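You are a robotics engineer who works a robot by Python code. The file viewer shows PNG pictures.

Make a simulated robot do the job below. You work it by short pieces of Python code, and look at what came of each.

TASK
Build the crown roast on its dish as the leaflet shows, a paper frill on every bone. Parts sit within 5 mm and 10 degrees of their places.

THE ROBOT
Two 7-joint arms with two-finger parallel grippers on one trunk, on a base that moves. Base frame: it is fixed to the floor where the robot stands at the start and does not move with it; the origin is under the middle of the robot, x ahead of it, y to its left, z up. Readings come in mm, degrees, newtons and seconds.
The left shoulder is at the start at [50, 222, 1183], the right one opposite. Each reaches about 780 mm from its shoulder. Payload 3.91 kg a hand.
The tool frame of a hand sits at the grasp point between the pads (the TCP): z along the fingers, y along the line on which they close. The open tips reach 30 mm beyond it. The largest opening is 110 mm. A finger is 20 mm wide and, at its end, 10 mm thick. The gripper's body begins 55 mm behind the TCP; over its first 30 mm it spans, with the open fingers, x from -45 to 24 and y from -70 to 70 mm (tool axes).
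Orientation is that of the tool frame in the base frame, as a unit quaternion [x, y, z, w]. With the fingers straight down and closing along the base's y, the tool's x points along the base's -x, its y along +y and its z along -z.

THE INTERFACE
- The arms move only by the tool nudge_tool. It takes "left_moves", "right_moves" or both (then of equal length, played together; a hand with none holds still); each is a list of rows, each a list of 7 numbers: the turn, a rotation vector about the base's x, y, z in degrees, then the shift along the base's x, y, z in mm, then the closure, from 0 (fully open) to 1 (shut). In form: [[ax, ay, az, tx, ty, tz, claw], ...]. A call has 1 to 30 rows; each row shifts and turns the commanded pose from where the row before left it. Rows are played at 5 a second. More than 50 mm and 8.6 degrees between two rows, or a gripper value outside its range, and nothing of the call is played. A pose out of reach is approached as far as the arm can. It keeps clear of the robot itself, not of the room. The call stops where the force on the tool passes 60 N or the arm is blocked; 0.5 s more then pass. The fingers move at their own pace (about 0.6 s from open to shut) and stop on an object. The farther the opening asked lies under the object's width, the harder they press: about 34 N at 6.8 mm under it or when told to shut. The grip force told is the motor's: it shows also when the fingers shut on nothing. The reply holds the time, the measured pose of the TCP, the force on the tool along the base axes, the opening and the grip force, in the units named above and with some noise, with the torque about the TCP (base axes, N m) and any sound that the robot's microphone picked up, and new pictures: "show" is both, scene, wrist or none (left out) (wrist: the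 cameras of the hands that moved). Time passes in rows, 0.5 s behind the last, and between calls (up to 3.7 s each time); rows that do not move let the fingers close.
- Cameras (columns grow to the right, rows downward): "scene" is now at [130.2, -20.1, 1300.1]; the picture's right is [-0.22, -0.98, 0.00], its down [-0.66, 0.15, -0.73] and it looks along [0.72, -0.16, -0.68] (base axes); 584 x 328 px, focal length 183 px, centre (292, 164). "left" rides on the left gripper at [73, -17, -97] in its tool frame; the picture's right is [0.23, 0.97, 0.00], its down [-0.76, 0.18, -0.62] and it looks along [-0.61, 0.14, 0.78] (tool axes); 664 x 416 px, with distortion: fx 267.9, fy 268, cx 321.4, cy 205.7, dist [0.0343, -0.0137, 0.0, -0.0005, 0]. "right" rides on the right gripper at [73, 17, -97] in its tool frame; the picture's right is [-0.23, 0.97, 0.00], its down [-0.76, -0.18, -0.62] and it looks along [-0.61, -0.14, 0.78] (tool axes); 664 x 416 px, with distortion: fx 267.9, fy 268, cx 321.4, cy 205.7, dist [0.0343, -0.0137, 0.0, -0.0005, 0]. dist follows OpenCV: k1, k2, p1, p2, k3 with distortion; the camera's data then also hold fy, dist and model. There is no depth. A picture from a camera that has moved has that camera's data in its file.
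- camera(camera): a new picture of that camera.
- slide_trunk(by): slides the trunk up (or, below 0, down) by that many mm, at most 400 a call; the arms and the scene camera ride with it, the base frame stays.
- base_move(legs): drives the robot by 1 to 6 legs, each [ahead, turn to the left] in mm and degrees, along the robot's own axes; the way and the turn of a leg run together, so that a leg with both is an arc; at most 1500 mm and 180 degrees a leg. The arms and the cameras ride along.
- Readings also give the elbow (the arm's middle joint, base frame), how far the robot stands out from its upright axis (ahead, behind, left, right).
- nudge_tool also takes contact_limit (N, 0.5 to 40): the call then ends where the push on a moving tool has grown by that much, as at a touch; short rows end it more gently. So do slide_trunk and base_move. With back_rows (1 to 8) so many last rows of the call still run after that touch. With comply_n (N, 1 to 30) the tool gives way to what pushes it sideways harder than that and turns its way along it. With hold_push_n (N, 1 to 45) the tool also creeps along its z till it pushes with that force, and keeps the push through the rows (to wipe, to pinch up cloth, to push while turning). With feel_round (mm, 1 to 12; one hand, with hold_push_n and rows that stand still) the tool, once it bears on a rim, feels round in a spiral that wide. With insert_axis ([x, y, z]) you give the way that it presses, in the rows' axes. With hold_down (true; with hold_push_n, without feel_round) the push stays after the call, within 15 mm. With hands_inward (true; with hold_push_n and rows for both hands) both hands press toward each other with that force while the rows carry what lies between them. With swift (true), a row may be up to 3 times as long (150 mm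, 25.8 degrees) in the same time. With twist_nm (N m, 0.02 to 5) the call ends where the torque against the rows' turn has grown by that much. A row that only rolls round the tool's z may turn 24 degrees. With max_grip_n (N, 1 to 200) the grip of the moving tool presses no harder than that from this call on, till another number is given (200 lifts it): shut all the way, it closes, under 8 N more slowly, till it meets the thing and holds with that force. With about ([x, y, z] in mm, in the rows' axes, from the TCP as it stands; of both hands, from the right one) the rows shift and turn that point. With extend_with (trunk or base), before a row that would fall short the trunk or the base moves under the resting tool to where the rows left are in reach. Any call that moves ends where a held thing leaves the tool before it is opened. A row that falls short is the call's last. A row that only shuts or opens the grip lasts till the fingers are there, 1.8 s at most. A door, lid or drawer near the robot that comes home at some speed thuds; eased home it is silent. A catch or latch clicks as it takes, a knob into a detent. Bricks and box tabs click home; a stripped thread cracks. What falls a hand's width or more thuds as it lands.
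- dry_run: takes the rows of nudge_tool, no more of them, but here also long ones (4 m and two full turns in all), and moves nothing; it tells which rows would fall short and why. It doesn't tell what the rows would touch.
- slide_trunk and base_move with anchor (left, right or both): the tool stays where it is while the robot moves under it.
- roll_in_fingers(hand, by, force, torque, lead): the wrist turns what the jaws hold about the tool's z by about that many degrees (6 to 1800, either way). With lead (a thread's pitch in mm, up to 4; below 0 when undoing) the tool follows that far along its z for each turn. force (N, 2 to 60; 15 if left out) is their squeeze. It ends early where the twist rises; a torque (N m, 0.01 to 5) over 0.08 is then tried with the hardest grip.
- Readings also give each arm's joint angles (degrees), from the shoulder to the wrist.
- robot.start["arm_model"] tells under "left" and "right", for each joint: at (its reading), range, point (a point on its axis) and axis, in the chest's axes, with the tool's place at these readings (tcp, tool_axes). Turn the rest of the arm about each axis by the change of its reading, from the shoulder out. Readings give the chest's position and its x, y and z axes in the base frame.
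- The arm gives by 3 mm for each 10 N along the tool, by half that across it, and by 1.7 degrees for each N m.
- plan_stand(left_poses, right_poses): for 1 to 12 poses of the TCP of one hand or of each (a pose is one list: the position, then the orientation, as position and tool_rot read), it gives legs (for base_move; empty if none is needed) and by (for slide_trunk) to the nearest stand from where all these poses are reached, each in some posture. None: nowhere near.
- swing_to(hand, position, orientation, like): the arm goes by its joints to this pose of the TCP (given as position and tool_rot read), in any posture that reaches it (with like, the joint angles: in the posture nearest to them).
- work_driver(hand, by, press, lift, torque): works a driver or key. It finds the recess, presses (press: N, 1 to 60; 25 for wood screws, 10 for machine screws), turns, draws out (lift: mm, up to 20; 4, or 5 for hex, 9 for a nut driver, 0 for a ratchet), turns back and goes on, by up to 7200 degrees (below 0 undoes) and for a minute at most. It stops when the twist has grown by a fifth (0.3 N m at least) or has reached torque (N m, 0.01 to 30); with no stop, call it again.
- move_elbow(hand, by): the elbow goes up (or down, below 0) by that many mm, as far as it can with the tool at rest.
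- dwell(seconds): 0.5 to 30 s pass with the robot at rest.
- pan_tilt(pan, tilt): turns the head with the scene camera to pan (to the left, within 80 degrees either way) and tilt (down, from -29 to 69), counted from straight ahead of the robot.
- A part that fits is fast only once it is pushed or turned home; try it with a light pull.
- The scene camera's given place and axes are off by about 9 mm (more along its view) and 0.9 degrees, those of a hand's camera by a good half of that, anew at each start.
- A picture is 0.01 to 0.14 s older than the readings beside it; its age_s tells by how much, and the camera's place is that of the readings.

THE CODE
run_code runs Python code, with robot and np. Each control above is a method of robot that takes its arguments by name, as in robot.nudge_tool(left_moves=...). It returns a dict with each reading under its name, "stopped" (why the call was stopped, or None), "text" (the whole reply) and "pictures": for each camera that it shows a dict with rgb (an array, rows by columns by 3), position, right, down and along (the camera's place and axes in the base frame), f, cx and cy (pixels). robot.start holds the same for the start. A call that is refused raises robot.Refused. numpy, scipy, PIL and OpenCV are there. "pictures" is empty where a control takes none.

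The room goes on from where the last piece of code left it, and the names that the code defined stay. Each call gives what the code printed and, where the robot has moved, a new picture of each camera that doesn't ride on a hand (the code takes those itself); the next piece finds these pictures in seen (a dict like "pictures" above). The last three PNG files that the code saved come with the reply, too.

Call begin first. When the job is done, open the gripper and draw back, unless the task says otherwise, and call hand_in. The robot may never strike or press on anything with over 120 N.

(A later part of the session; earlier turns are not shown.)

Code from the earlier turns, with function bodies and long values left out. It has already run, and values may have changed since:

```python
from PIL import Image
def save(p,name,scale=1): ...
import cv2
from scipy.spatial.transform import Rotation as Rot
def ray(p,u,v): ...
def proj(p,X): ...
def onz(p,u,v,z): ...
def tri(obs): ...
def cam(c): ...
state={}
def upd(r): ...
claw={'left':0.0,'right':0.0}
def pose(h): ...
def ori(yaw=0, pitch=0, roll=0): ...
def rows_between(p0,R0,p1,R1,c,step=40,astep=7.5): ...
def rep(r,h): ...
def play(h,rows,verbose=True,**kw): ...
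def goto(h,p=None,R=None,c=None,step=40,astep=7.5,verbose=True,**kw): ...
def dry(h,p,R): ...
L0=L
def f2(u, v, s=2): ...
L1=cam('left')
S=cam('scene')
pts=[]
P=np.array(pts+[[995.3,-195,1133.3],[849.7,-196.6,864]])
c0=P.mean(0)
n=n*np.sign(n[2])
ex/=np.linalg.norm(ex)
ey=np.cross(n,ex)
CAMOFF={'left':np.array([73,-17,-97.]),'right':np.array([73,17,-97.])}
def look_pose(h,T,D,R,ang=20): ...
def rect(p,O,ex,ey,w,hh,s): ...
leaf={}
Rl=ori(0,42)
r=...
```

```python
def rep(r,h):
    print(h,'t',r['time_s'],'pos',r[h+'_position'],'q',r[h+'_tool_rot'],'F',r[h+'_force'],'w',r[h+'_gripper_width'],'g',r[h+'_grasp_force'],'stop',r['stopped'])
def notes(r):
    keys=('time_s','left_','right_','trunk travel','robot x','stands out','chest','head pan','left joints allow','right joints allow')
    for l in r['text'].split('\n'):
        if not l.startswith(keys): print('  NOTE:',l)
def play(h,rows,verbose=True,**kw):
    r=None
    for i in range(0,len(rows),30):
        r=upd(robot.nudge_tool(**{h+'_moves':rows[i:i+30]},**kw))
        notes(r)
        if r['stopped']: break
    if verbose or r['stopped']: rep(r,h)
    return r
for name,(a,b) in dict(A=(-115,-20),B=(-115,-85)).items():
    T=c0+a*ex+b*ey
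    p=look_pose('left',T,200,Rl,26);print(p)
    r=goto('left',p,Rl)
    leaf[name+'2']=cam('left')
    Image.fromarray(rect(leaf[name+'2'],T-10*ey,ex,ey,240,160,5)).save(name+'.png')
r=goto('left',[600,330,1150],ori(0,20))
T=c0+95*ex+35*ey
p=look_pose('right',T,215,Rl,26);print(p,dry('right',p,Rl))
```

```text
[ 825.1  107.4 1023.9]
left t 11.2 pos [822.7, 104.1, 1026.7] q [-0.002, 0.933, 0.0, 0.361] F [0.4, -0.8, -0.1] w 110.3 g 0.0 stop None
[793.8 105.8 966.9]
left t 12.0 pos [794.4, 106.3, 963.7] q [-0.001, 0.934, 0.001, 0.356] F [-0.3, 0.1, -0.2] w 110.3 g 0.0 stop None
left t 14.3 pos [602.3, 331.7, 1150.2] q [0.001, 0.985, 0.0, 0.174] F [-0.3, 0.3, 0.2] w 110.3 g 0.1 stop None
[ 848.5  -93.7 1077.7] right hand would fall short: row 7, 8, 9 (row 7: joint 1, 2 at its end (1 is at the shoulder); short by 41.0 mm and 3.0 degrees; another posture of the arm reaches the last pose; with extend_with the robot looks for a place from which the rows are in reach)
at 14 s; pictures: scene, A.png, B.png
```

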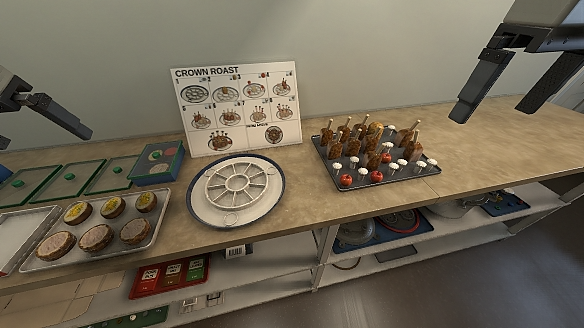

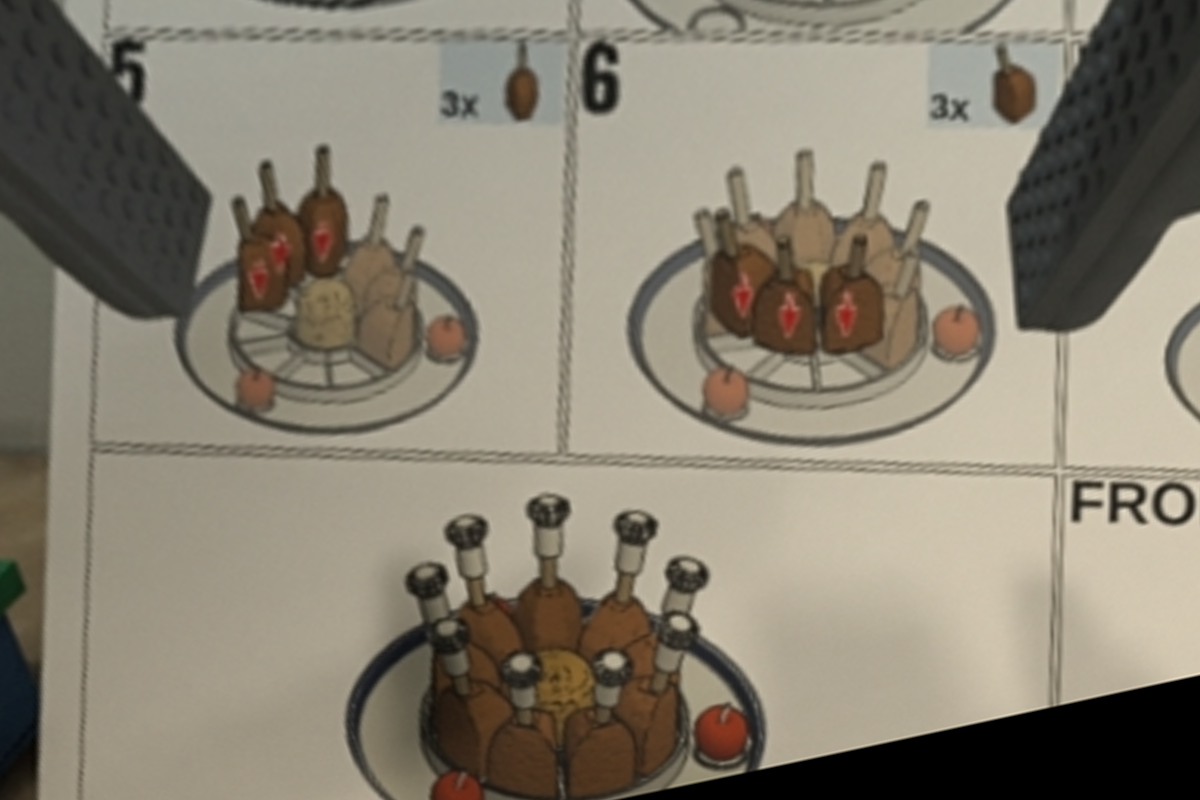

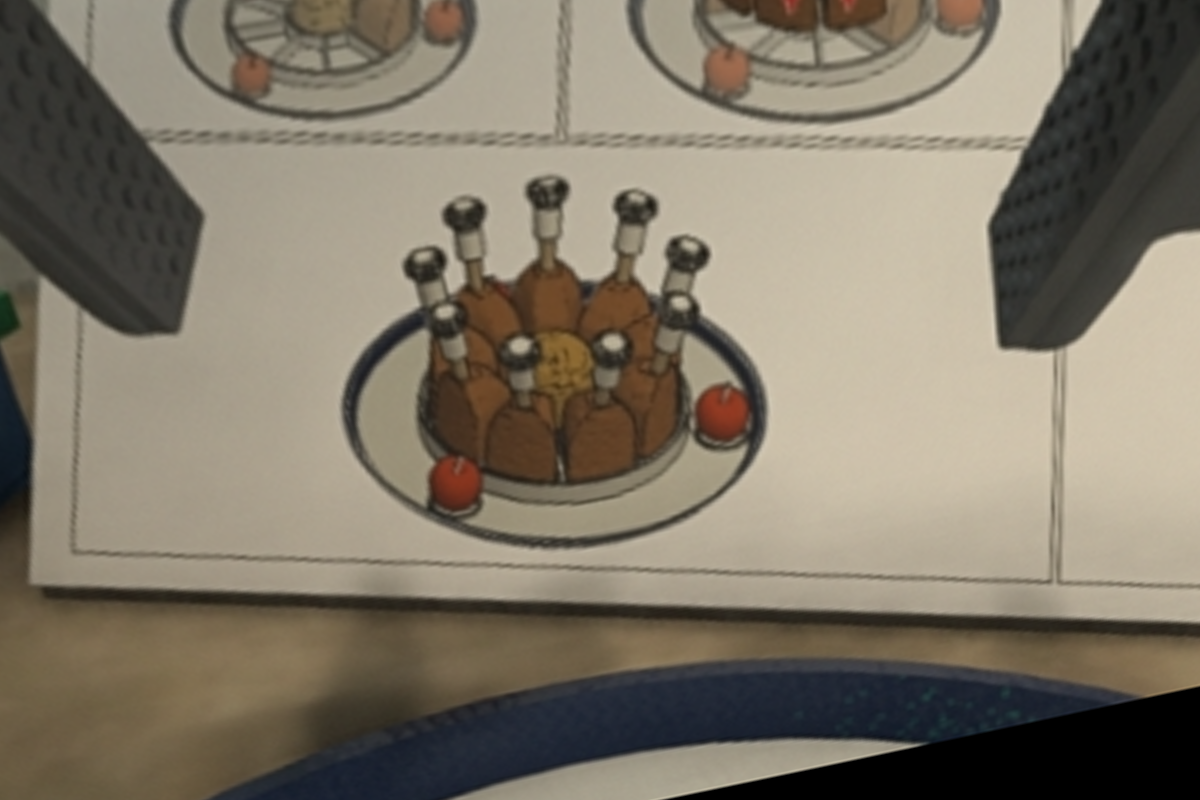

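```python
AM=robot.start['arm_model']
def fk(h,q,full=False):
    m=AM[h];T=np.eye(4);pts=[];axs=[]
    for i in range(7):
        a=np.array(m['axis'][i]);a=a/np.linalg.norm(a);p=np.array(m['point'][i])
        pts.append(T[:3,:3]@p+T[:3,3]);axs.append(T[:3,:3]@a)
        th=np.radians(q[i]-m['at'][i])
        Rm=cv2.Rodrigues(a*th)[0];M=np.eye(4);M[:3,:3]=Rm;M[:3,3]=p-Rm@p;T=T@M
    P=T[:3,:3]@np.array(m['tcp'])+T[:3,3];Rm=T[:3,:3]@np.array(m['tool_axes']).T
    if full: return P,Rm,np.array(pts),np.array(axs)
    return P,Rm
def chest(): return np.array(state['chest position'],float)
for h in['left','right']:
    P,Rm=fk(h,state[h+'_joint angles']);print(h,P+chest(),state[h+'_position'],Rot.from_matrix(Rm).as_quat())
def ik(h,p,R,q0,ch=None,iters=60,center=0.0):
    ch=chest() if ch is None else np.array(ch)
    rg=np.array(AM[h]['range']);q=np.array(q0,float);Rt=R.as_matrix();pt=np.array(p)-ch
    mid=rg.mean(1);half=(rg[:,1]-rg[:,0])/2
    for it in range(iters):
        P,Rm,pts,axs=fk(h,q,True)
        e=np.r_[(pt-P)/300,cv2.Rodrigues(Rt@Rm.T)[0].ravel()]
        J=np.vstack([np.cross(axs,P-pts).T/300,axs.T])
        Jp=J.T@np.linalg.inv(J@J.T+1e-3*np.eye(6))
        dq=Jp@e
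        if center and it<iters-12:
            g=-((q-mid)/half)**5*center
            dq+=(np.eye(7)-Jp@J)@g
        s=np.abs(dq).max()
        if s>0.3:dq*=0.3/s
        q=np.clip(q+np.degrees(dq),rg[:,0],rg[:,1])
        if not center and np.linalg.norm(e)<3e-4:break
    P,Rm,pts,axs=fk(h,q,True)
    err=np.linalg.norm(pt-P)+300*np.linalg.norm(cv2.Rodrigues(Rt@Rm.T)[0])
    return q,err,np.min(np.minimum(q-rg[:,0],rg[:,1]-q)),pts[3]+ch
rng=np.random.default_rng(0)
def iks(h,p,R,n=25,ch=None):
    rg=np.array(AM[h]['range']);out=[]
    for i in range(n):
        q,e,m,el=ik(h,p,R,rng.uniform(rg[:,0],rg[:,1]),ch,80,0.3)
        if e<2 and not any(np.abs(q-o[0]).max()<15 for o in out): out.append((q,m,el))
    return sorted(out,key=lambda o:-o[1])
for pp,RR in [(p,Rl),([671,63,960],ori(0)),([700,-400,960],ori(0))]:
    print(pp)
    for o in iks('right',pp,RR): print('  ',o)
```

```text
left [ 600.2  332.4 1150.4] [602.3, 331.7, 1150.2] [-0.   1.  -0.   0.2]
right [ 439.  -349.1 1205.5] [437.8, -350.0, 1204.3] [-0.  1.  0.  0.]
[ 848.5  -93.7 1077.7]
   (array([  96.5,    8.7, -100.1,   45.6, -107.6,   55.5, -134.4]), np.float64(31.7151203372662), array([ 477.1, -247.5, 1224.9]))
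   (array([ 85.2,   7.8, -70.8,  45.5,  48.2, -65.6,  38.9]), np.float64(30.817404501241555), array([ 478.3, -243.6, 1176.2]))
   (array([ 78.8,   4.4, -52.8,  45.5,  33.1, -70.4,  32.9]), np.float64(27.44663250654858), array([ 476.1, -229. , 1149. ]))
[671, 63, 960]
   (array([ 83.6, -12. , -86.8,  36.9,  82.6, -87.7,  48.8]), np.float64(11.022683934181202), array([ 466.7, -140.5, 1163.9]))
   (array([  86.5,  -12. ,  -94.8,   36.9,  -88.9,   84.8, -131. ]), np.float64(10.986066877591192), array([ 467.7, -140.4, 1175.5]))
[700, -400, 960]
   (array([ 76.1,  41.6, -68.7,  48.6,  74.4, -92. ,   4.9]), np.float64(23.03413700004917), array([ 411.4, -405.3, 1145.4]))
   (array([ 88.3,  -4.8,  97.5,  48.6,  86.2,  83.1, 136.3]), np.float64(18.188783248181903), array([ 479.4, -216.7, 1183.3]))
   (array([ 84.5,  -5. ,  88.6,  48.7, -85.3, -87. , -43.7]), np.float64(17.978574087425905), array([ 478.3, -215.8, 1166.6]))
at 14 s; pictures: none, as the robot has not moved
```

```python
pp=[600,-300,1200]
q,e,m,el=ik('right',pp,Rl,[104,33,-94,91,-114,72,-117]);print(q,e,m,el)
r=upd(robot.swing_to(hand='right',position=pp,orientation=list(Rl.as_quat()),like=list(map(float,q))));notes(r);rep(r,'right');print(r['right_joint angles'])
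for name,(a,b) in dict(A=(110,55),B=(95,-15),C=(95,-85)).items():
    T=c0+a*ex+b*ey
    p=look_pose('right',T,205,Rl,26);print(p)
    r=goto('right',p,Rl)
    leaf[name+'3']=cam('right')
    Image.fromarray(rect(leaf[name+'3'],T-10*ey,ex,ey,240,160,5)).save(name+'.png')
```

```text
[ 115.5   71.1  -88.7  118.2 -101.6   80.  -132. ] 3.6149048416445314e-05 25.83174451258766 [ 285.2 -497.1 1244.8]
right t 18.6 pos [601.1, -298.9, 1200.3] q [0.001, 0.933, 0.001, 0.359] F [0.2, -0.3, -0.6] w 109.9 g 0.1 stop None
[111.3, 70.9, -83.8, 118.0, -102.3, 81.3, -132.2]
[ 868.1 -109.2 1091.5]
right t 20.8 pos [865.4, -109.5, 1092.7] q [0.001, 0.934, 0.002, 0.358] F [-0.6, 0.3, -0.1] w 109.9 g 0.1 stop None
[ 833.7  -95.9 1030.1]
right t 21.6 pos [834.3, -96.4, 1030.0] q [0.001, 0.934, -0.003, 0.357] F [0.3, 0.0, -0.7] w 109.9 g 0.0 stop None
[800.  -97.7 968.8]
right t 22.5 pos [803.8, -98.8, 965.7] q [-0.003, 0.934, -0.002, 0.358] F [-0.3, 0.2, -0.8] w 109.9 g 0.1 stop None
at 22 s; pictures: scene, A.png, B.png, C.png
```

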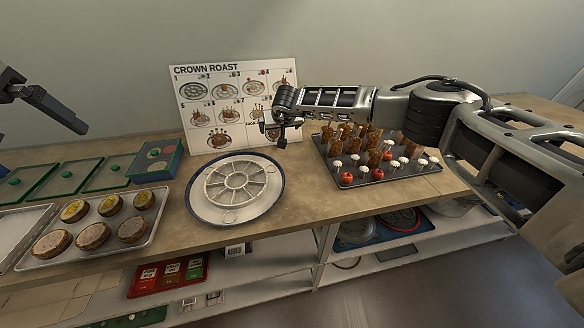

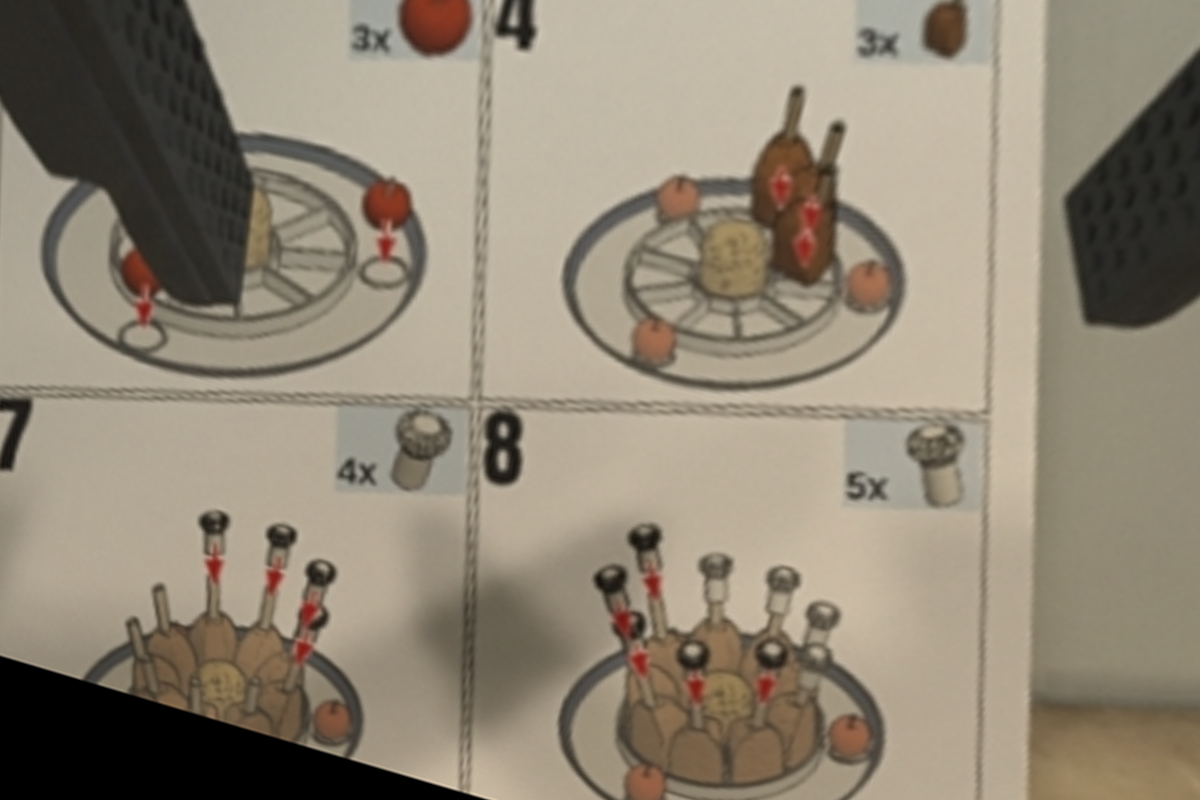

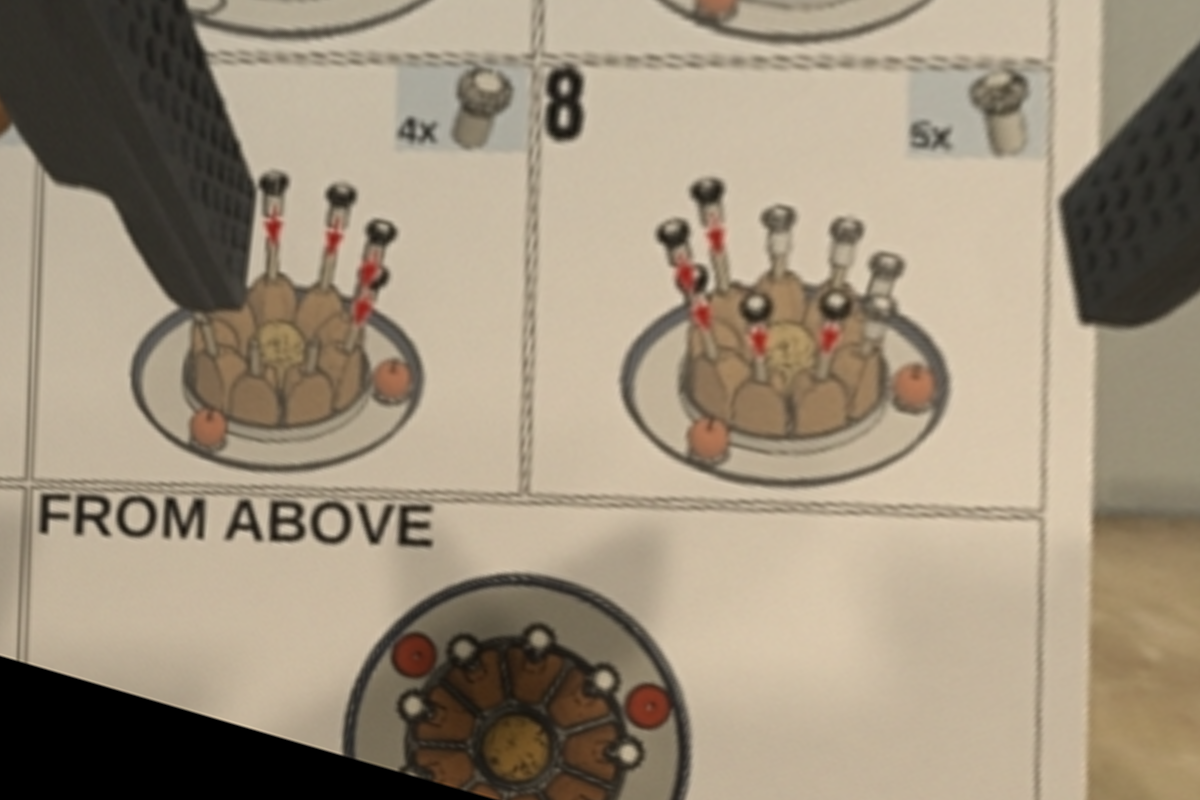

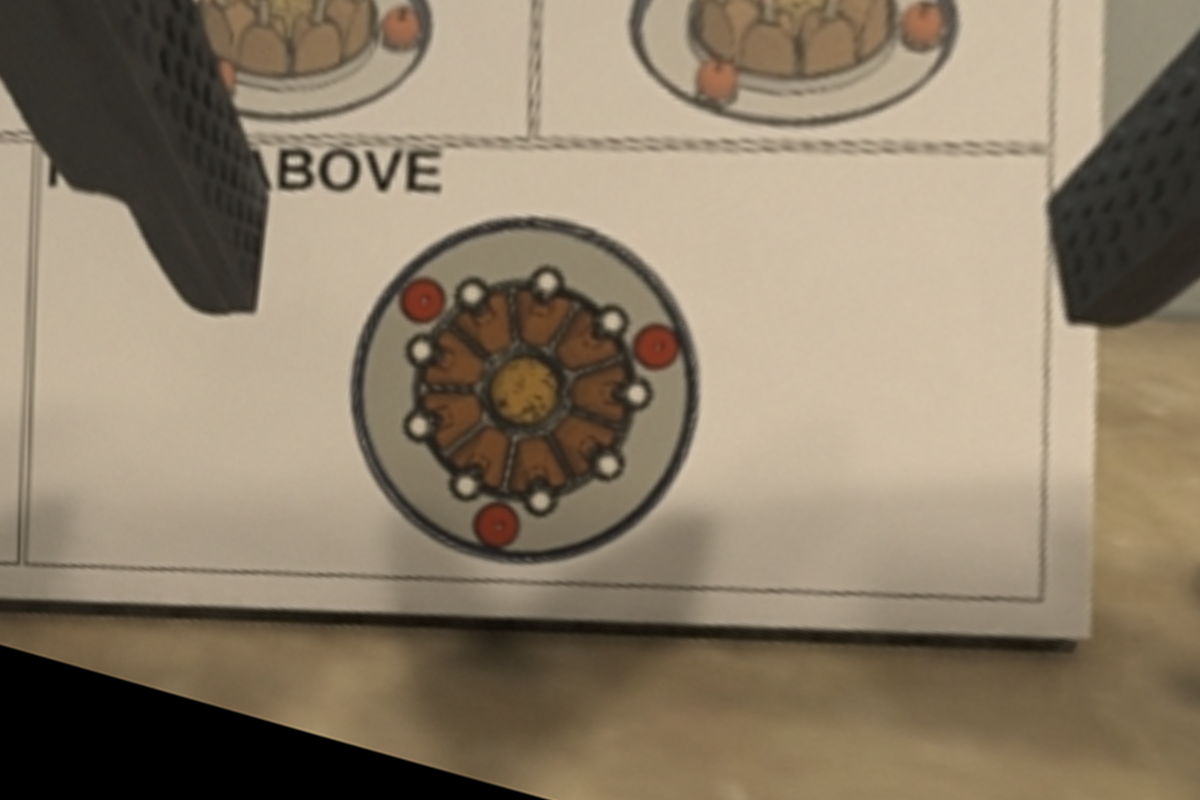

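```python
views=[]
def snap(h,tag=None):
    r=robot.camera(camera=h);p=r['pictures'][h]
    if h+'_position' in r: upd(r)
    p=dict(p);p['h']=h;p['tcp']=np.array(state.get(h+'_position',[0,0,0]),float);p['quat']=np.array(state.get(h+'_tool_rot',[0,0,0,1]),float);p['tag']=tag
    views.append(p);return p
def show(p,name,s=2):
    Image.fromarray(p['rgb'][::-1,::-1]).resize((int(664*s),int(416*s)),Image.LANCZOS).save(name)
def still(h,n=2,**kw): return play(h,[[0,0,0,0,0,0,claw[h]]]*n,False,**kw)
r=goto('right',[720,-120,1100],ori(0,20))
r=goto('right',[640,-330,1120],ori(0,0)); still('right');p=snap('right','t1');show(p,'A.png')
r=goto('right',[640,-500,1120],ori(0,0)); still('right');p=snap('right','t2');show(p,'B.png')
r=goto('right',[690,-400,1130],ori(0,-15)); still('right');p=snap('right','t3');show(p,'C.png')
print(robot.camera(camera='right').keys())
print(state['right_joint angles'])
```

```text
right t 23.7 pos [718.6, -118.2, 1102.6] q [-0.002, 0.984, 0.002, 0.176] F [1.1, 0.1, -0.6] w 109.9 g 0.1 stop None
right t 25.3 pos [638.7, -333.2, 1118.0] q [0.0, 1.0, 0.002, 0.002] F [-1.7, -0.8, -0.2] w 109.9 g 0.0 stop None
  NOTE: right hand out of reach, approached as far as the arm can: row 4 (row 4: joint 7 at its end (1 is at the shoulder); short by 25.0 mm and 0.0 degrees)
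right t 27.0 pos [638.2, -442.3, 1118.5] q [0.001, 1.0, 0.0, 0.0] F [0.2, 0.6, -0.7] w 109.9 g 0.1 stop None
  NOTE: right hand out of reach, approached as far as the arm can: row 1 (row 1: joint 7 at its end (1 is at the shoulder); short by 20.0 mm and 4.0 degrees)
right t 28.2 pos [640.4, -440.0, 1117.7] q [0.006, 1.0, 0.001, -0.008] F [0.3, -0.2, -0.3] w 109.9 g 0.1 stop None
dict_keys(['stopped', 'text', 'taken', 'pictures'])
[100.5, 54.4, -82.6, 61.2, -92.1, 107.8, -172.4]
at 29 s; pictures: scene, A.png, B.png, C.png
```

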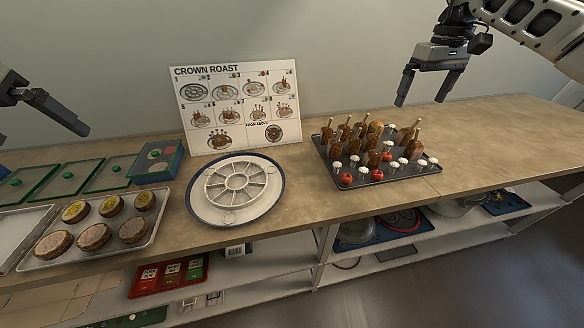

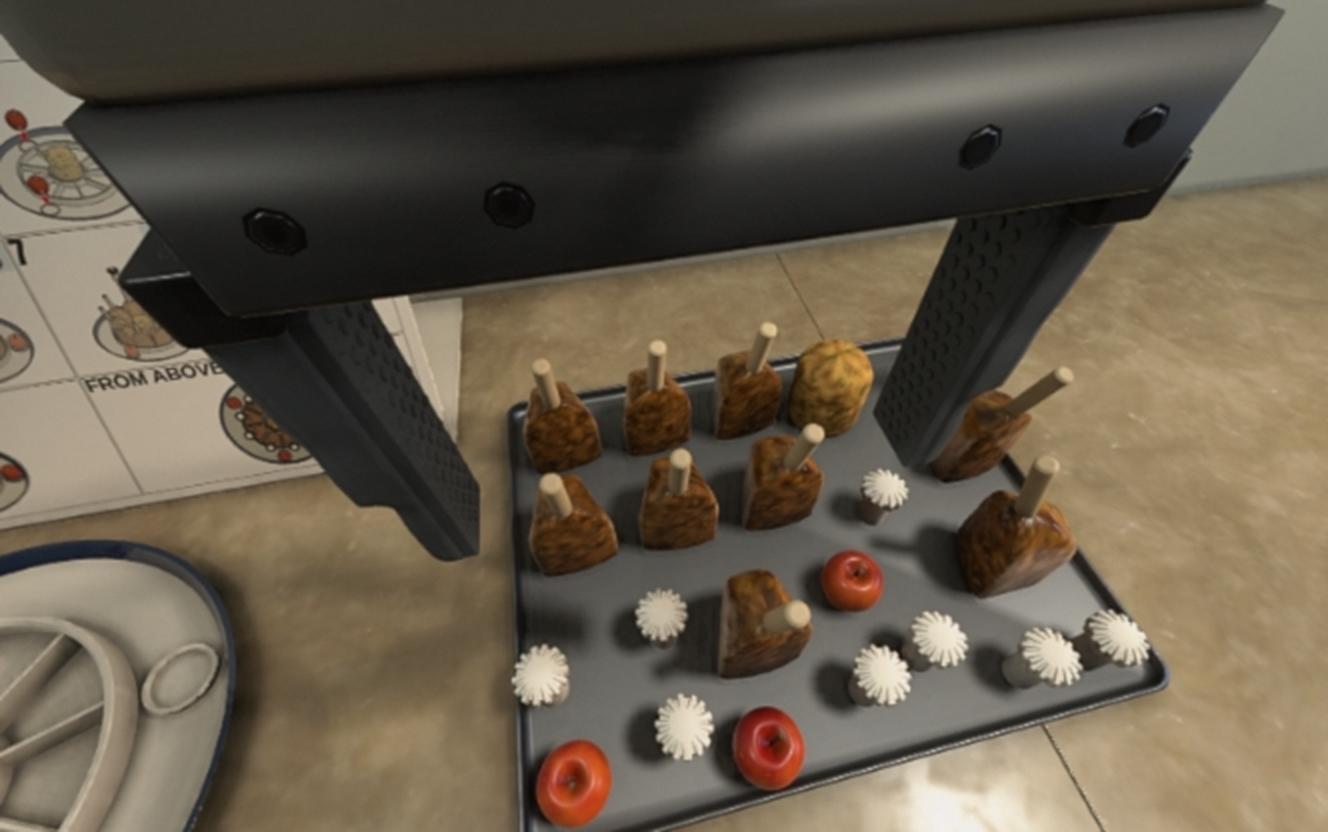

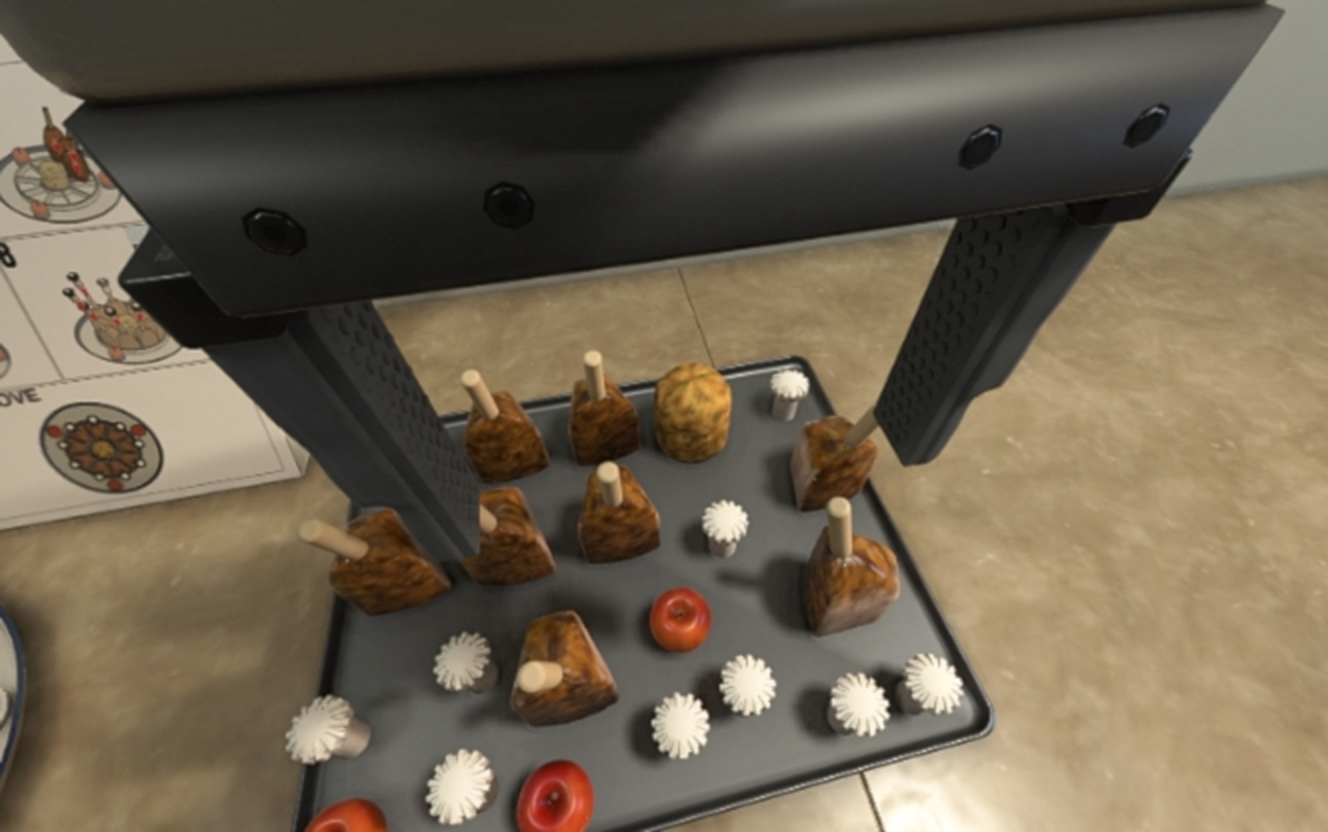

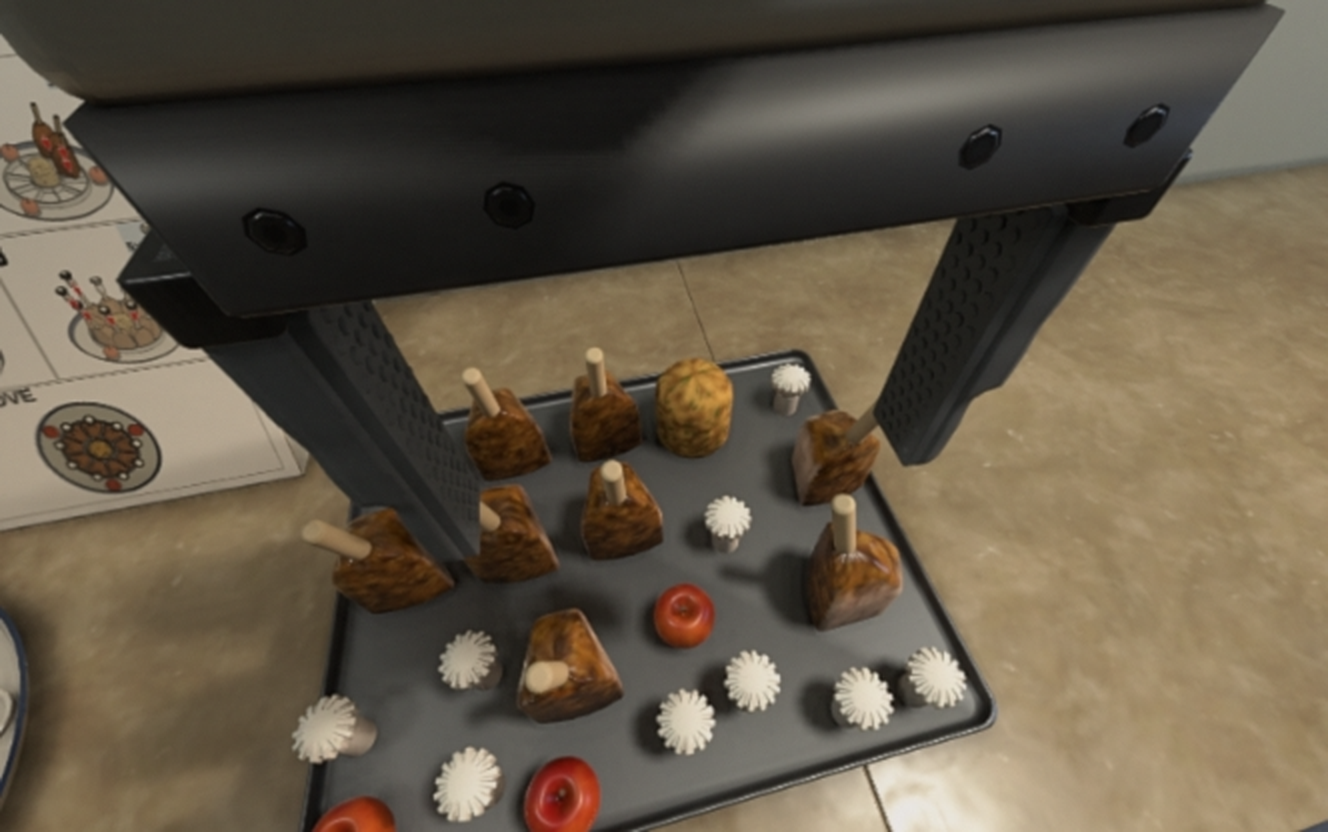

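```python
r=goto('left',[520,300,1150],ori(0,0))
r=goto('left',[480,250,1150],ori(100,0))
r=goto('left',[480,250,1150],ori(200,0));still('left')
p=snap('left','base');show(p,'A.png');print(r['text'])
```

```text
left t 29.8 pos [521.3, 301.5, 1150.7] q [0.0, 1.0, -0.002, -0.001] F [-0.6, 0.9, 0.3] w 110.3 g 0.1 stop None
left t 33.0 pos [480.4, 249.3, 1150.0] q [0.766, -0.643, -0.003, -0.001] F [-0.3, -0.1, 0.9] w 110.3 g 0.1 stop None
left t 36.4 pos [480.5, 248.9, 1150.5] q [0.985, 0.173, -0.001, -0.001] F [0.2, 0.5, -0.5] w 110.3 g 0.2 stop None
time_s: 36.4
left_position: [480.5, 248.9, 1150.5]
left_tool_rot: [0.985, 0.173, -0.001, -0.001]
left_force: [0.2, 0.5, -0.5]
left_torque: [-0.01, -0.02, -0.01]
left_gripper_width: 110.3
left_grasp_force: 0.2
left_joint angles: [130.4, 61.1, -105.5, 117.7, -63.7, 99.3, 76.1]
left_elbow: [308.3, 473.3, 1284.0]
right_position: [640.6, -439.8, 1118.2]
right_tool_rot: [0.005, 1.0, 0.001, -0.008]
right_force: [0.5, 0.6, 0.1]
right_torque: [-0.02, 0.04, -0.01]
right_gripper_width: 109.9
right_grasp_force: 0.0
right_joint angles: [100.9, 54.2, -82.5, 61.0, -92.1, 108.1, -172.5]
right_elbow: [368.7, -450.5, 1224.5]
left joints allow a turn about the tool's z of: [250.0, -100.0]
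trunk travel left (down, up): [-428.0, 54.0]
robot x, y, heading: [131.2, 2.4, -0.0]
stands out: [556.0, 293.0, 540.0, 513.0]
chest position: [132.5, -0.1, 1184.3]
chest axes: [[1.0, -0.0013, 0.0], [0.0013, 1.0, 0.0], [0.0, 0.0, 1.0]]
head pan, tilt: [-12.6, 42.8]
at 37 s; pictures: scene, A.png
```

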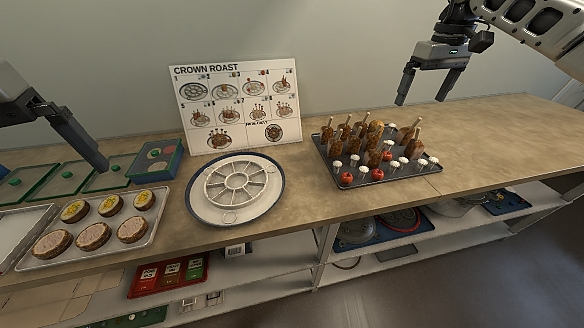

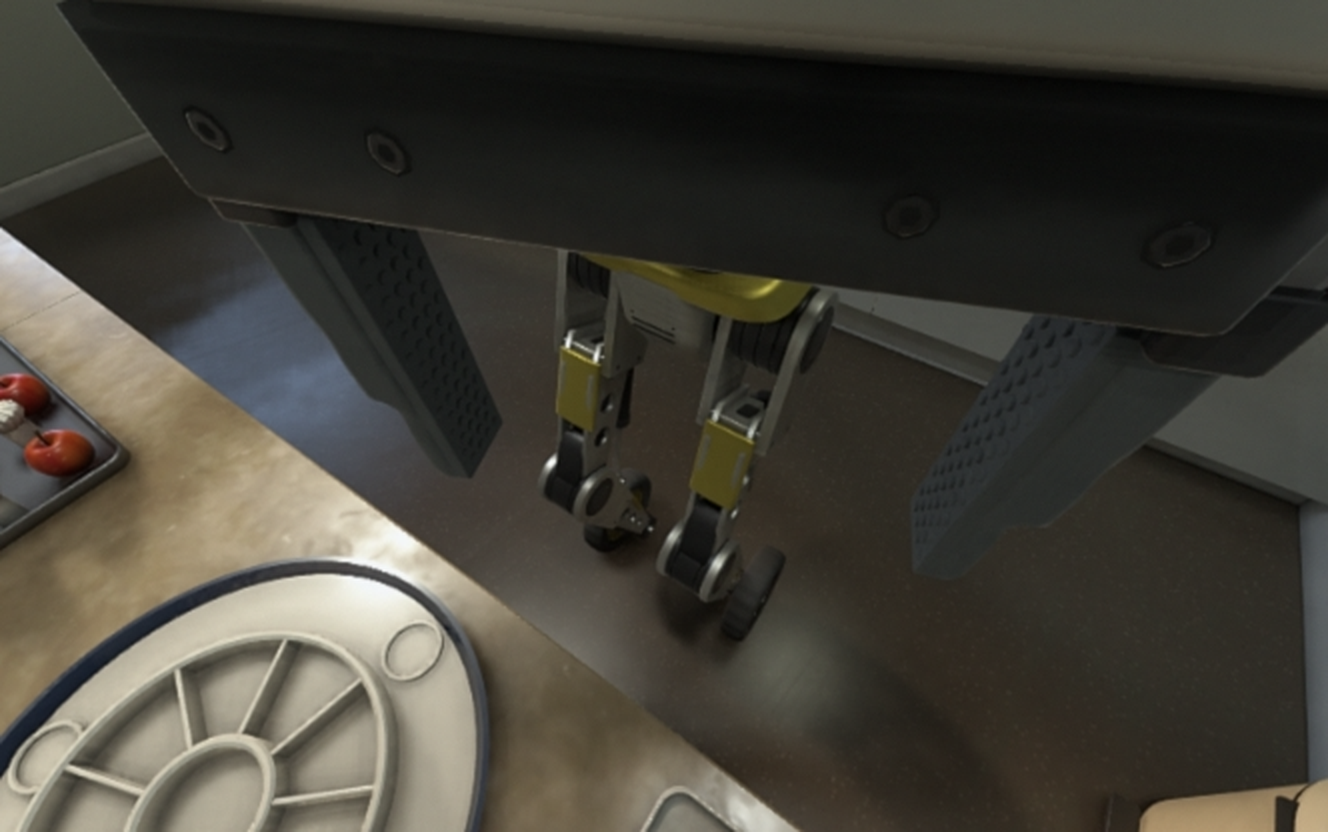

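```python
pb=views[-1]
def ony(p,u,v,y):
    o,d=ray(p,u,v);return o+d*(y-o[1])/d[1]
print('wheel bottoms',onz(pb,*f2(737,635),40),onz(pb,*f2(600,545),40))
for y in(90,110,130,150):
    print(y,ony(pb,*f2(680,580),y),ony(pb,*f2(558,502),-y))
print('table edge',onz(pb,*f2(400,531),860),onz(pb,*f2(700,765),860),onz(pb,*f2(50,272),860))
t1,t2=views[0],views[1]
M=dict(b1=((541,367),None),b2=((657,347),(471,377)),b3=((768,329),(592,358)),b4=((551,482),(312,530)),b6=((813,432),(608,469)),b7=((797,613),(531,679)),b9=((1046,464),(839,505)),
 f1=((540,674),(316,730)),f2=((660,614),(461,660)),f3=((683,727),(458,786)),f4=((882,674),(680,724)),f5=((939,638),(748,684)),f6=((1051,656),(860,703)),f7=((1119,637),(934,682)),f8=((885,487),(725,520)),
 a2=((772,741),(554,797)),a3=((857,571),(681,610)),st=((836,355),(694,377)))
for k,(a,b) in M.items():
    if b: print(k,tri([(t1,*f2(*a)),(t2,*f2(*b))]))
```

```text
wheel bottoms [174.3 193.1  40. ] [ 172.  -187.3   40. ]
90 [241.7  90.  344.8] [303.2 -90.  531.5]
110 [272.1 110.  435.1] [ 290.5 -110.   493.8]
130 [302.4 130.  525.5] [ 277.8 -130.   456.2]
150 [332.7 150.  615.9] [ 265.1 -150.   418.5]
table edge [500.2  -1.5 860. ] [503.8 276.7 860. ] [ 500.5 -598.9  860. ]
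b2 (array([ 802.1, -353.8,  985.1]), [0.5, 0.5])
b3 (array([ 800.5, -424.3,  986.4]), [0.6, 0.6])
b4 (array([ 718.9, -283.3,  985.3]), [1.0, 1.0])
b6 (array([ 719.7, -422.2,  984.9]), [0.1, 0.1])
b7 (array([ 629.7, -378.9,  986.2]), [1.1, 1.1])
b9 (array([ 673.6, -528.6,  984.9]), [0.3, 0.3])
f1 (array([ 654. , -257.6,  905.9]), [0.9, 0.9])
f2 (array([ 671.3, -325.8,  903.1]), [0.5, 0.5])
f3 (array([ 613.7, -325.8,  902.4]), [0.6, 0.6])
f4 (array([ 613.7, -434.8,  903.1]), [0.5, 0.5])
f5 (array([ 623.7, -474.3,  902.4]), [0.6, 0.6])
f6 (array([ 602. , -528.5,  902. ]), [0.5, 0.5])
f7 (array([ 602.5, -570.9,  902.5]), [0.5, 0.5])
f8 (array([ 718.8, -489. ,  904.4]), [0.7, 0.7])
a2 (array([ 598.9, -368.8,  895.5]), [0.1, 0.1])
a3 (array([ 671.3, -448.8,  897.6]), [0.5, 0.5])
st (array([ 825.3, -494.8,  925.2]), [0.3, 0.3])
at 37 s; pictures: none, as the robot has not moved
```

```python
def upd(r):
    for k in r:
        if k.startswith('left_') or k.startswith('right_') or k in('time_s','chest position','robot x, y, heading','chest axes'): state[k]=r[k]
    return r
r=goto('left',[450,280,1150],ori(60,0))
r=goto('left',[450,300,1150],ori(-30,0))
r=goto('right',[520,-380,1150],ori(-30,0))
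r=upd(robot.base_move(legs=[[118,0],[0,15]],contact_limit=10));print(r['text'])
```

```text
left t 41.2 pos [449.5, 279.7, 1148.0] q [-0.5, 0.866, -0.001, 0.0] F [-0.4, -0.1, -0.4] w 110.3 g 0.0 stop None
left t 44.2 pos [449.2, 299.5, 1151.6] q [0.26, 0.966, 0.001, -0.001] F [-0.2, 0.9, 0.5] w 110.3 g 0.1 stop None
right t 45.5 pos [522.0, -379.1, 1152.1] q [0.259, 0.966, -0.003, 0.003] F [-0.6, -0.8, 0.1] w 109.9 g 0.0 stop None
time_s: 49.7
left_position: [525.1, 299.9, 1150.9]
left_tool_rot: [0.257, 0.966, 0.002, 0.0]
left_force: [-0.4, 0.8, 0.3]
left_torque: [-0.01, 0.01, 0.03]
left_gripper_width: 110.3
left_grasp_force: 0.0
left_joint angles: [114.8, 73.7, -84.0, 122.2, -67.3, 110.9, -156.7]
left_elbow: [350.9, 500.4, 1232.9]
right_position: [598.3, -379.8, 1150.5]
right_tool_rot: [0.26, 0.966, 0.0, 0.0]
right_force: [-0.5, -0.2, 0.8]
right_torque: [0.02, 0.01, -0.01]
right_gripper_width: 109.9
right_grasp_force: 0.1
right_joint angles: [103.1, 71.6, -76.2, 100.6, -80.4, 114.9, -118.3]
right_elbow: [364.8, -498.1, 1218.5]
trunk travel left (down, up): [-428.0, 54.0]
robot x, y, heading: [210.0, -0.9, -0.1]
stands out: [439.0, 293.0, 566.0, 561.0]
chest position: [208.2, -0.1, 1187.0]
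chest axes: [[1.0, -0.0009, 0.0], [0.0009, 1.0, 0.0], [0.0, 0.0, 1.0]]
head pan, tilt: [-12.6, 42.8]
stops so far: 1
stopped in leg 1: the robot was blocked (the scanner: something stands in the base's way); the commanded pose is now the measured one
at 50 s; pictures: scene
```

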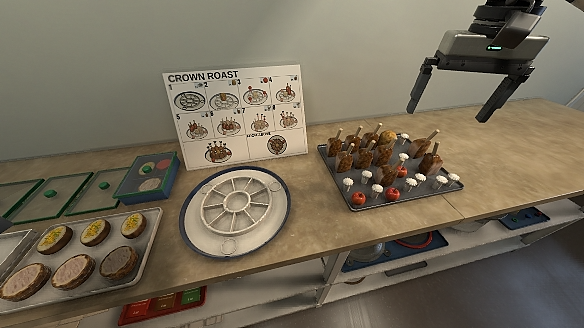

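```python
r=upd(robot.base_move(legs=[[-180,0],[0,-15],[172,0],[0,40]]));print(r['text'])
```

```text
time_s: 55.2
left_position: [348.2, 362.7, 1151.0]
left_tool_rot: [0.036, 0.999, 0.002, 0.0]
left_force: [0.1, -0.2, -0.1]
left_torque: [0.0, -0.03, 0.0]
left_gripper_width: 110.3
left_grasp_force: 0.1
left_joint angles: [114.7, 73.7, -83.8, 122.3, -67.3, 110.9, -156.6]
left_elbow: [104.5, 471.3, 1230.4]
right_position: [708.6, -217.5, 1150.6]
right_tool_rot: [0.039, 0.999, 0.0, -0.001]
right_force: [-0.9, -0.9, -0.1]
right_torque: [0.0, -0.02, 0.02]
right_gripper_width: 109.9
right_grasp_force: 0.0
right_joint angles: [103.0, 71.7, -76.0, 100.7, -80.4, 115.0, -118.3]
right_elbow: [552.4, -424.1, 1215.2]
trunk travel left (down, up): [-428.0, 54.0]
robot x, y, heading: [193.8, -44.2, 25.8]
stands out: [438.0, 293.0, 566.0, 562.0]
chest position: [192.4, -45.4, 1185.1]
chest axes: [[0.9018, 0.4322, 0.0001], [-0.4322, 0.9018, 0.0002], [0.0, -0.0002, 1.0]]
head pan, tilt: [-12.6, 42.8]
stops so far: 1
at 55 s; pictures: scene
```

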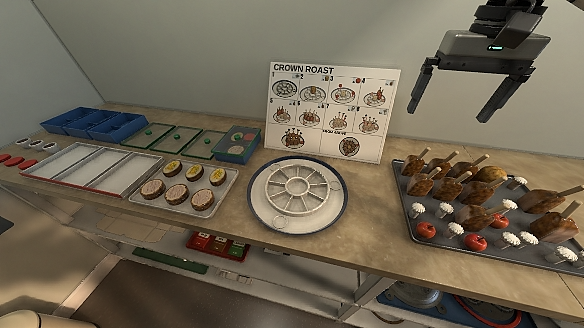

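```python
_ik=ik
def chR(): return Rot.from_matrix(np.array(state['chest axes']).T)
def ik(h,p,R,q0,ch=None,iters=60,center=0.0):
    c=chest();Rc=chR()
    q,e,m,el=_ik(h,Rc.inv().apply(np.array(p,float)-c),Rc.inv()*R,q0,np.zeros(3),iters,center)
    return q,e,m,Rc.apply(el)+c
print(ik('right',*pose('right'),state['right_joint angles']))
for pp in [[671,63,975],[750,110,975],[590,63,975],[800,-280,975],[800,-424,975],[830,-495,920],[770,-570,975],[602,-571,900],[606,-269,900],[820,-560,900]]:
    print(pp)
    for q0 in ([100,50,-90,80,-90,90,-130],[85,50,-70,80,80,-90,40]):
        print('   ',ik('right',pp,ori(0),q0,iters=80,center=0.2))
r=upd(robot.pan_tilt(pan=-42,tilt=48))
```

```text
(array([ 103.4,   71.3,  -76.4,  100.2,  -80.3,  115. , -118.3]), np.float64(0.11528356734250367), np.float64(0.0), array([ 551.8, -425.1, 1216. ]))
[671, 63, 975]
    (array([ 94.1,  28.7, -99.5,  89.7, -86.3,  82.5, -93.9]), np.float64(1.5888218580782548e-13), np.float64(32.48421067996969), array([ 631.4, -220.6, 1201.2]))
    (array([ 90.6,  29.1, -94.6,  89.7,  90.5, -85.7,  86.1]), np.float64(1.6140428288623166e-13), np.float64(29.280384318154773), array([ 631.8, -222.2, 1186.2]))
[750, 110, 975]
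    (array([  91.3,   14.5,  -97.3,   56.7,  -85.1,   84.9, -112.5]), np.float64(1.0247593068766006e-13), np.float64(30.143571371975696), array([ 621.8, -147.5, 1189.1]))
    (array([ 87.7,  14.8, -89.8,  56.7,  88.3, -88.5,  67.6]), np.float64(2.6812987050722663e-13), np.float64(26.533828130244643), array([ 621.8, -148.5, 1173.2]))
[590, 63, 975]
    (array([  95.8,   28.4, -100.7,  105.7,  -87.2,   81. ,  -77.7]), np.float64(2.2424350501722045e-13), np.float64(33.96080060225911), array([ 630.8, -219.4, 1208.9]))
    (array([ 92.5,  28.8, -96.8, 105.7,  90.6, -84. , 102.3]), np.float64(3.1776437161565096e-14), np.float64(30.950767834948437), array([ 631.7, -221.1, 1194.5]))
[800, -280, 975]
    (array([  85.8,   72.3,  -88.2,   81.4,  -91. ,   87.6, -145.3]), np.float64(3.074277920629802e-13), np.float64(26.67074346823199), array([ 552. , -427.2, 1177.5]))
    (array([ 80.2,  72.2, -81. ,  81.4,  87.1, -89.3,  34.6]), np.float64(1.1718571004216928e-13), np.float64(25.702283333951343), array([ 551.6, -427.1, 1169.4]))
[800, -424, 975]
    (array([  79.1,   82.1,  -81.1,   68. ,  -90.7,   87.7, -168.5]), np.float64(5.684341886080802e-14), np.float64(3.4646310524475723), array([ 514. , -461.5, 1176.6]))
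    (array([ 71.5,  81.8, -71.9,  68. ,  87.7, -88.8,  11.4]), np.float64(2.5579538487363607e-13), np.float64(26.15126992276329), array([ 513.8, -461.4, 1171.5]))
[830, -495, 920]
    (array([  71.4,   70.7,  -78.3,   35.3,  -88.7,   81.6, -172. ]), np.float64(97.02260006443564), np.float64(0.0), array([ 553.2, -423.2, 1151.5]))
    (array([ 66.3,  70.1, -67.8,  35. ,  85.6, -83.5, -10.7]), np.float64(4.582862941503293e-13), np.float64(31.530367994516396), array([ 552.7, -422.4, 1144.2]))
[770, -570, 975]
    (array([  75.9,   85.8,  -78.9,   44.7,  -88.6,   87.2, -172. ]), np.float64(124.10068590254451), np.float64(0.0), array([ 498.2, -472.8, 1178.7]))
    (array([ 66. ,  85.5, -67. ,  44.5,  89.4, -88. , -15.8]), np.float64(3.515571301265078e-13), np.float64(26.99095517300617), array([ 498.4, -472.6, 1175.1]))
[602, -571, 900]
    (array([  84.2,  118.8, -106.1,   88.1,  -86.3,   69. , -172. ]), np.float64(73.84911961619154), np.float64(0.0), array([ 336.4, -522.4, 1192.2]))
    (array([ 59.4, 116.4, -96.5,  88.1, 106.9, -57.1,  -8.6]), np.float64(3.06111178766429e-13), np.float64(30.55871619002282), array([ 362.4, -515.7, 1241.3]))
[606, -269, 900]
    (array([  49.4,   95.4,  -73.1,  128.2, -102.3,   69.4, -118.8]), np.float64(1.3923737144427707e-13), np.float64(15.811074167224774), array([ 459.5, -494.4, 1195.3]))
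    (array([ 43.7,  95.6, -67.8, 128.2,  78. , -68.8,  61.3]), np.float64(2.9536706862851543e-13), np.float64(15.84079696201482), array([ 460.6, -493.8, 1198. ]))
[820, -560, 900]
    (array([  66.3,   70. ,  -74. ,   23. ,  -87.3,   79.8, -172. ]), np.float64(176.20690635668385), np.float64(0.0), array([ 552.7, -421.9, 1141.7]))
    (array([ 56.1,  63.5, -22.1,  19.2,  50.2, -87.4, -27.9]), np.float64(22.51019329348079), np.float64(17.188733853924695), array([ 561. , -406.8, 1122.7]))
at 57 s; pictures: scene
```

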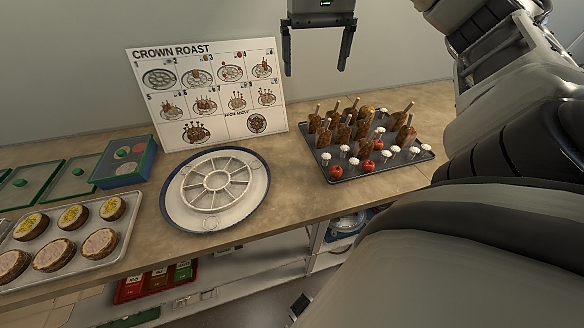

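```python
pp=[620,-200,1140]
r=goto('right',pp,ori(0,10))
q,e,m,el=ik('right',pp,ori(0,10),[85,60,-80,100,80,-100,60]);print(q,e,m,el)
r=upd(robot.swing_to(hand='right',position=pp,orientation=list(ori(0,10).as_quat()),like=list(map(float,q))));notes(r);rep(r,'right');print(r['right_joint angles'])
```

```text
NOTE: stops so far: 1
right t 57.6 pos [620.1, -199.7, 1143.0] q [0.0, 0.996, -0.001, 0.09] F [0.0, 0.0, -0.7] w 109.9 g 0.0 stop None
[  98.4   79.2  -65.9  128.3  102.1 -111.7   75.8] 5.671701086395447e-06 3.344649770439702 [ 523.4 -453.2 1203.9]
  NOTE: stops so far: 1
right t 63.7 pos [619.9, -199.5, 1139.3] q [0.0, 0.996, 0.0, 0.086] F [-0.3, -0.2, 0.3] w 109.9 g 0.0 stop None
[92.8, 78.8, -60.0, 128.4, 101.6, -112.7, 76.0]
at 64 s; pictures: scene
```

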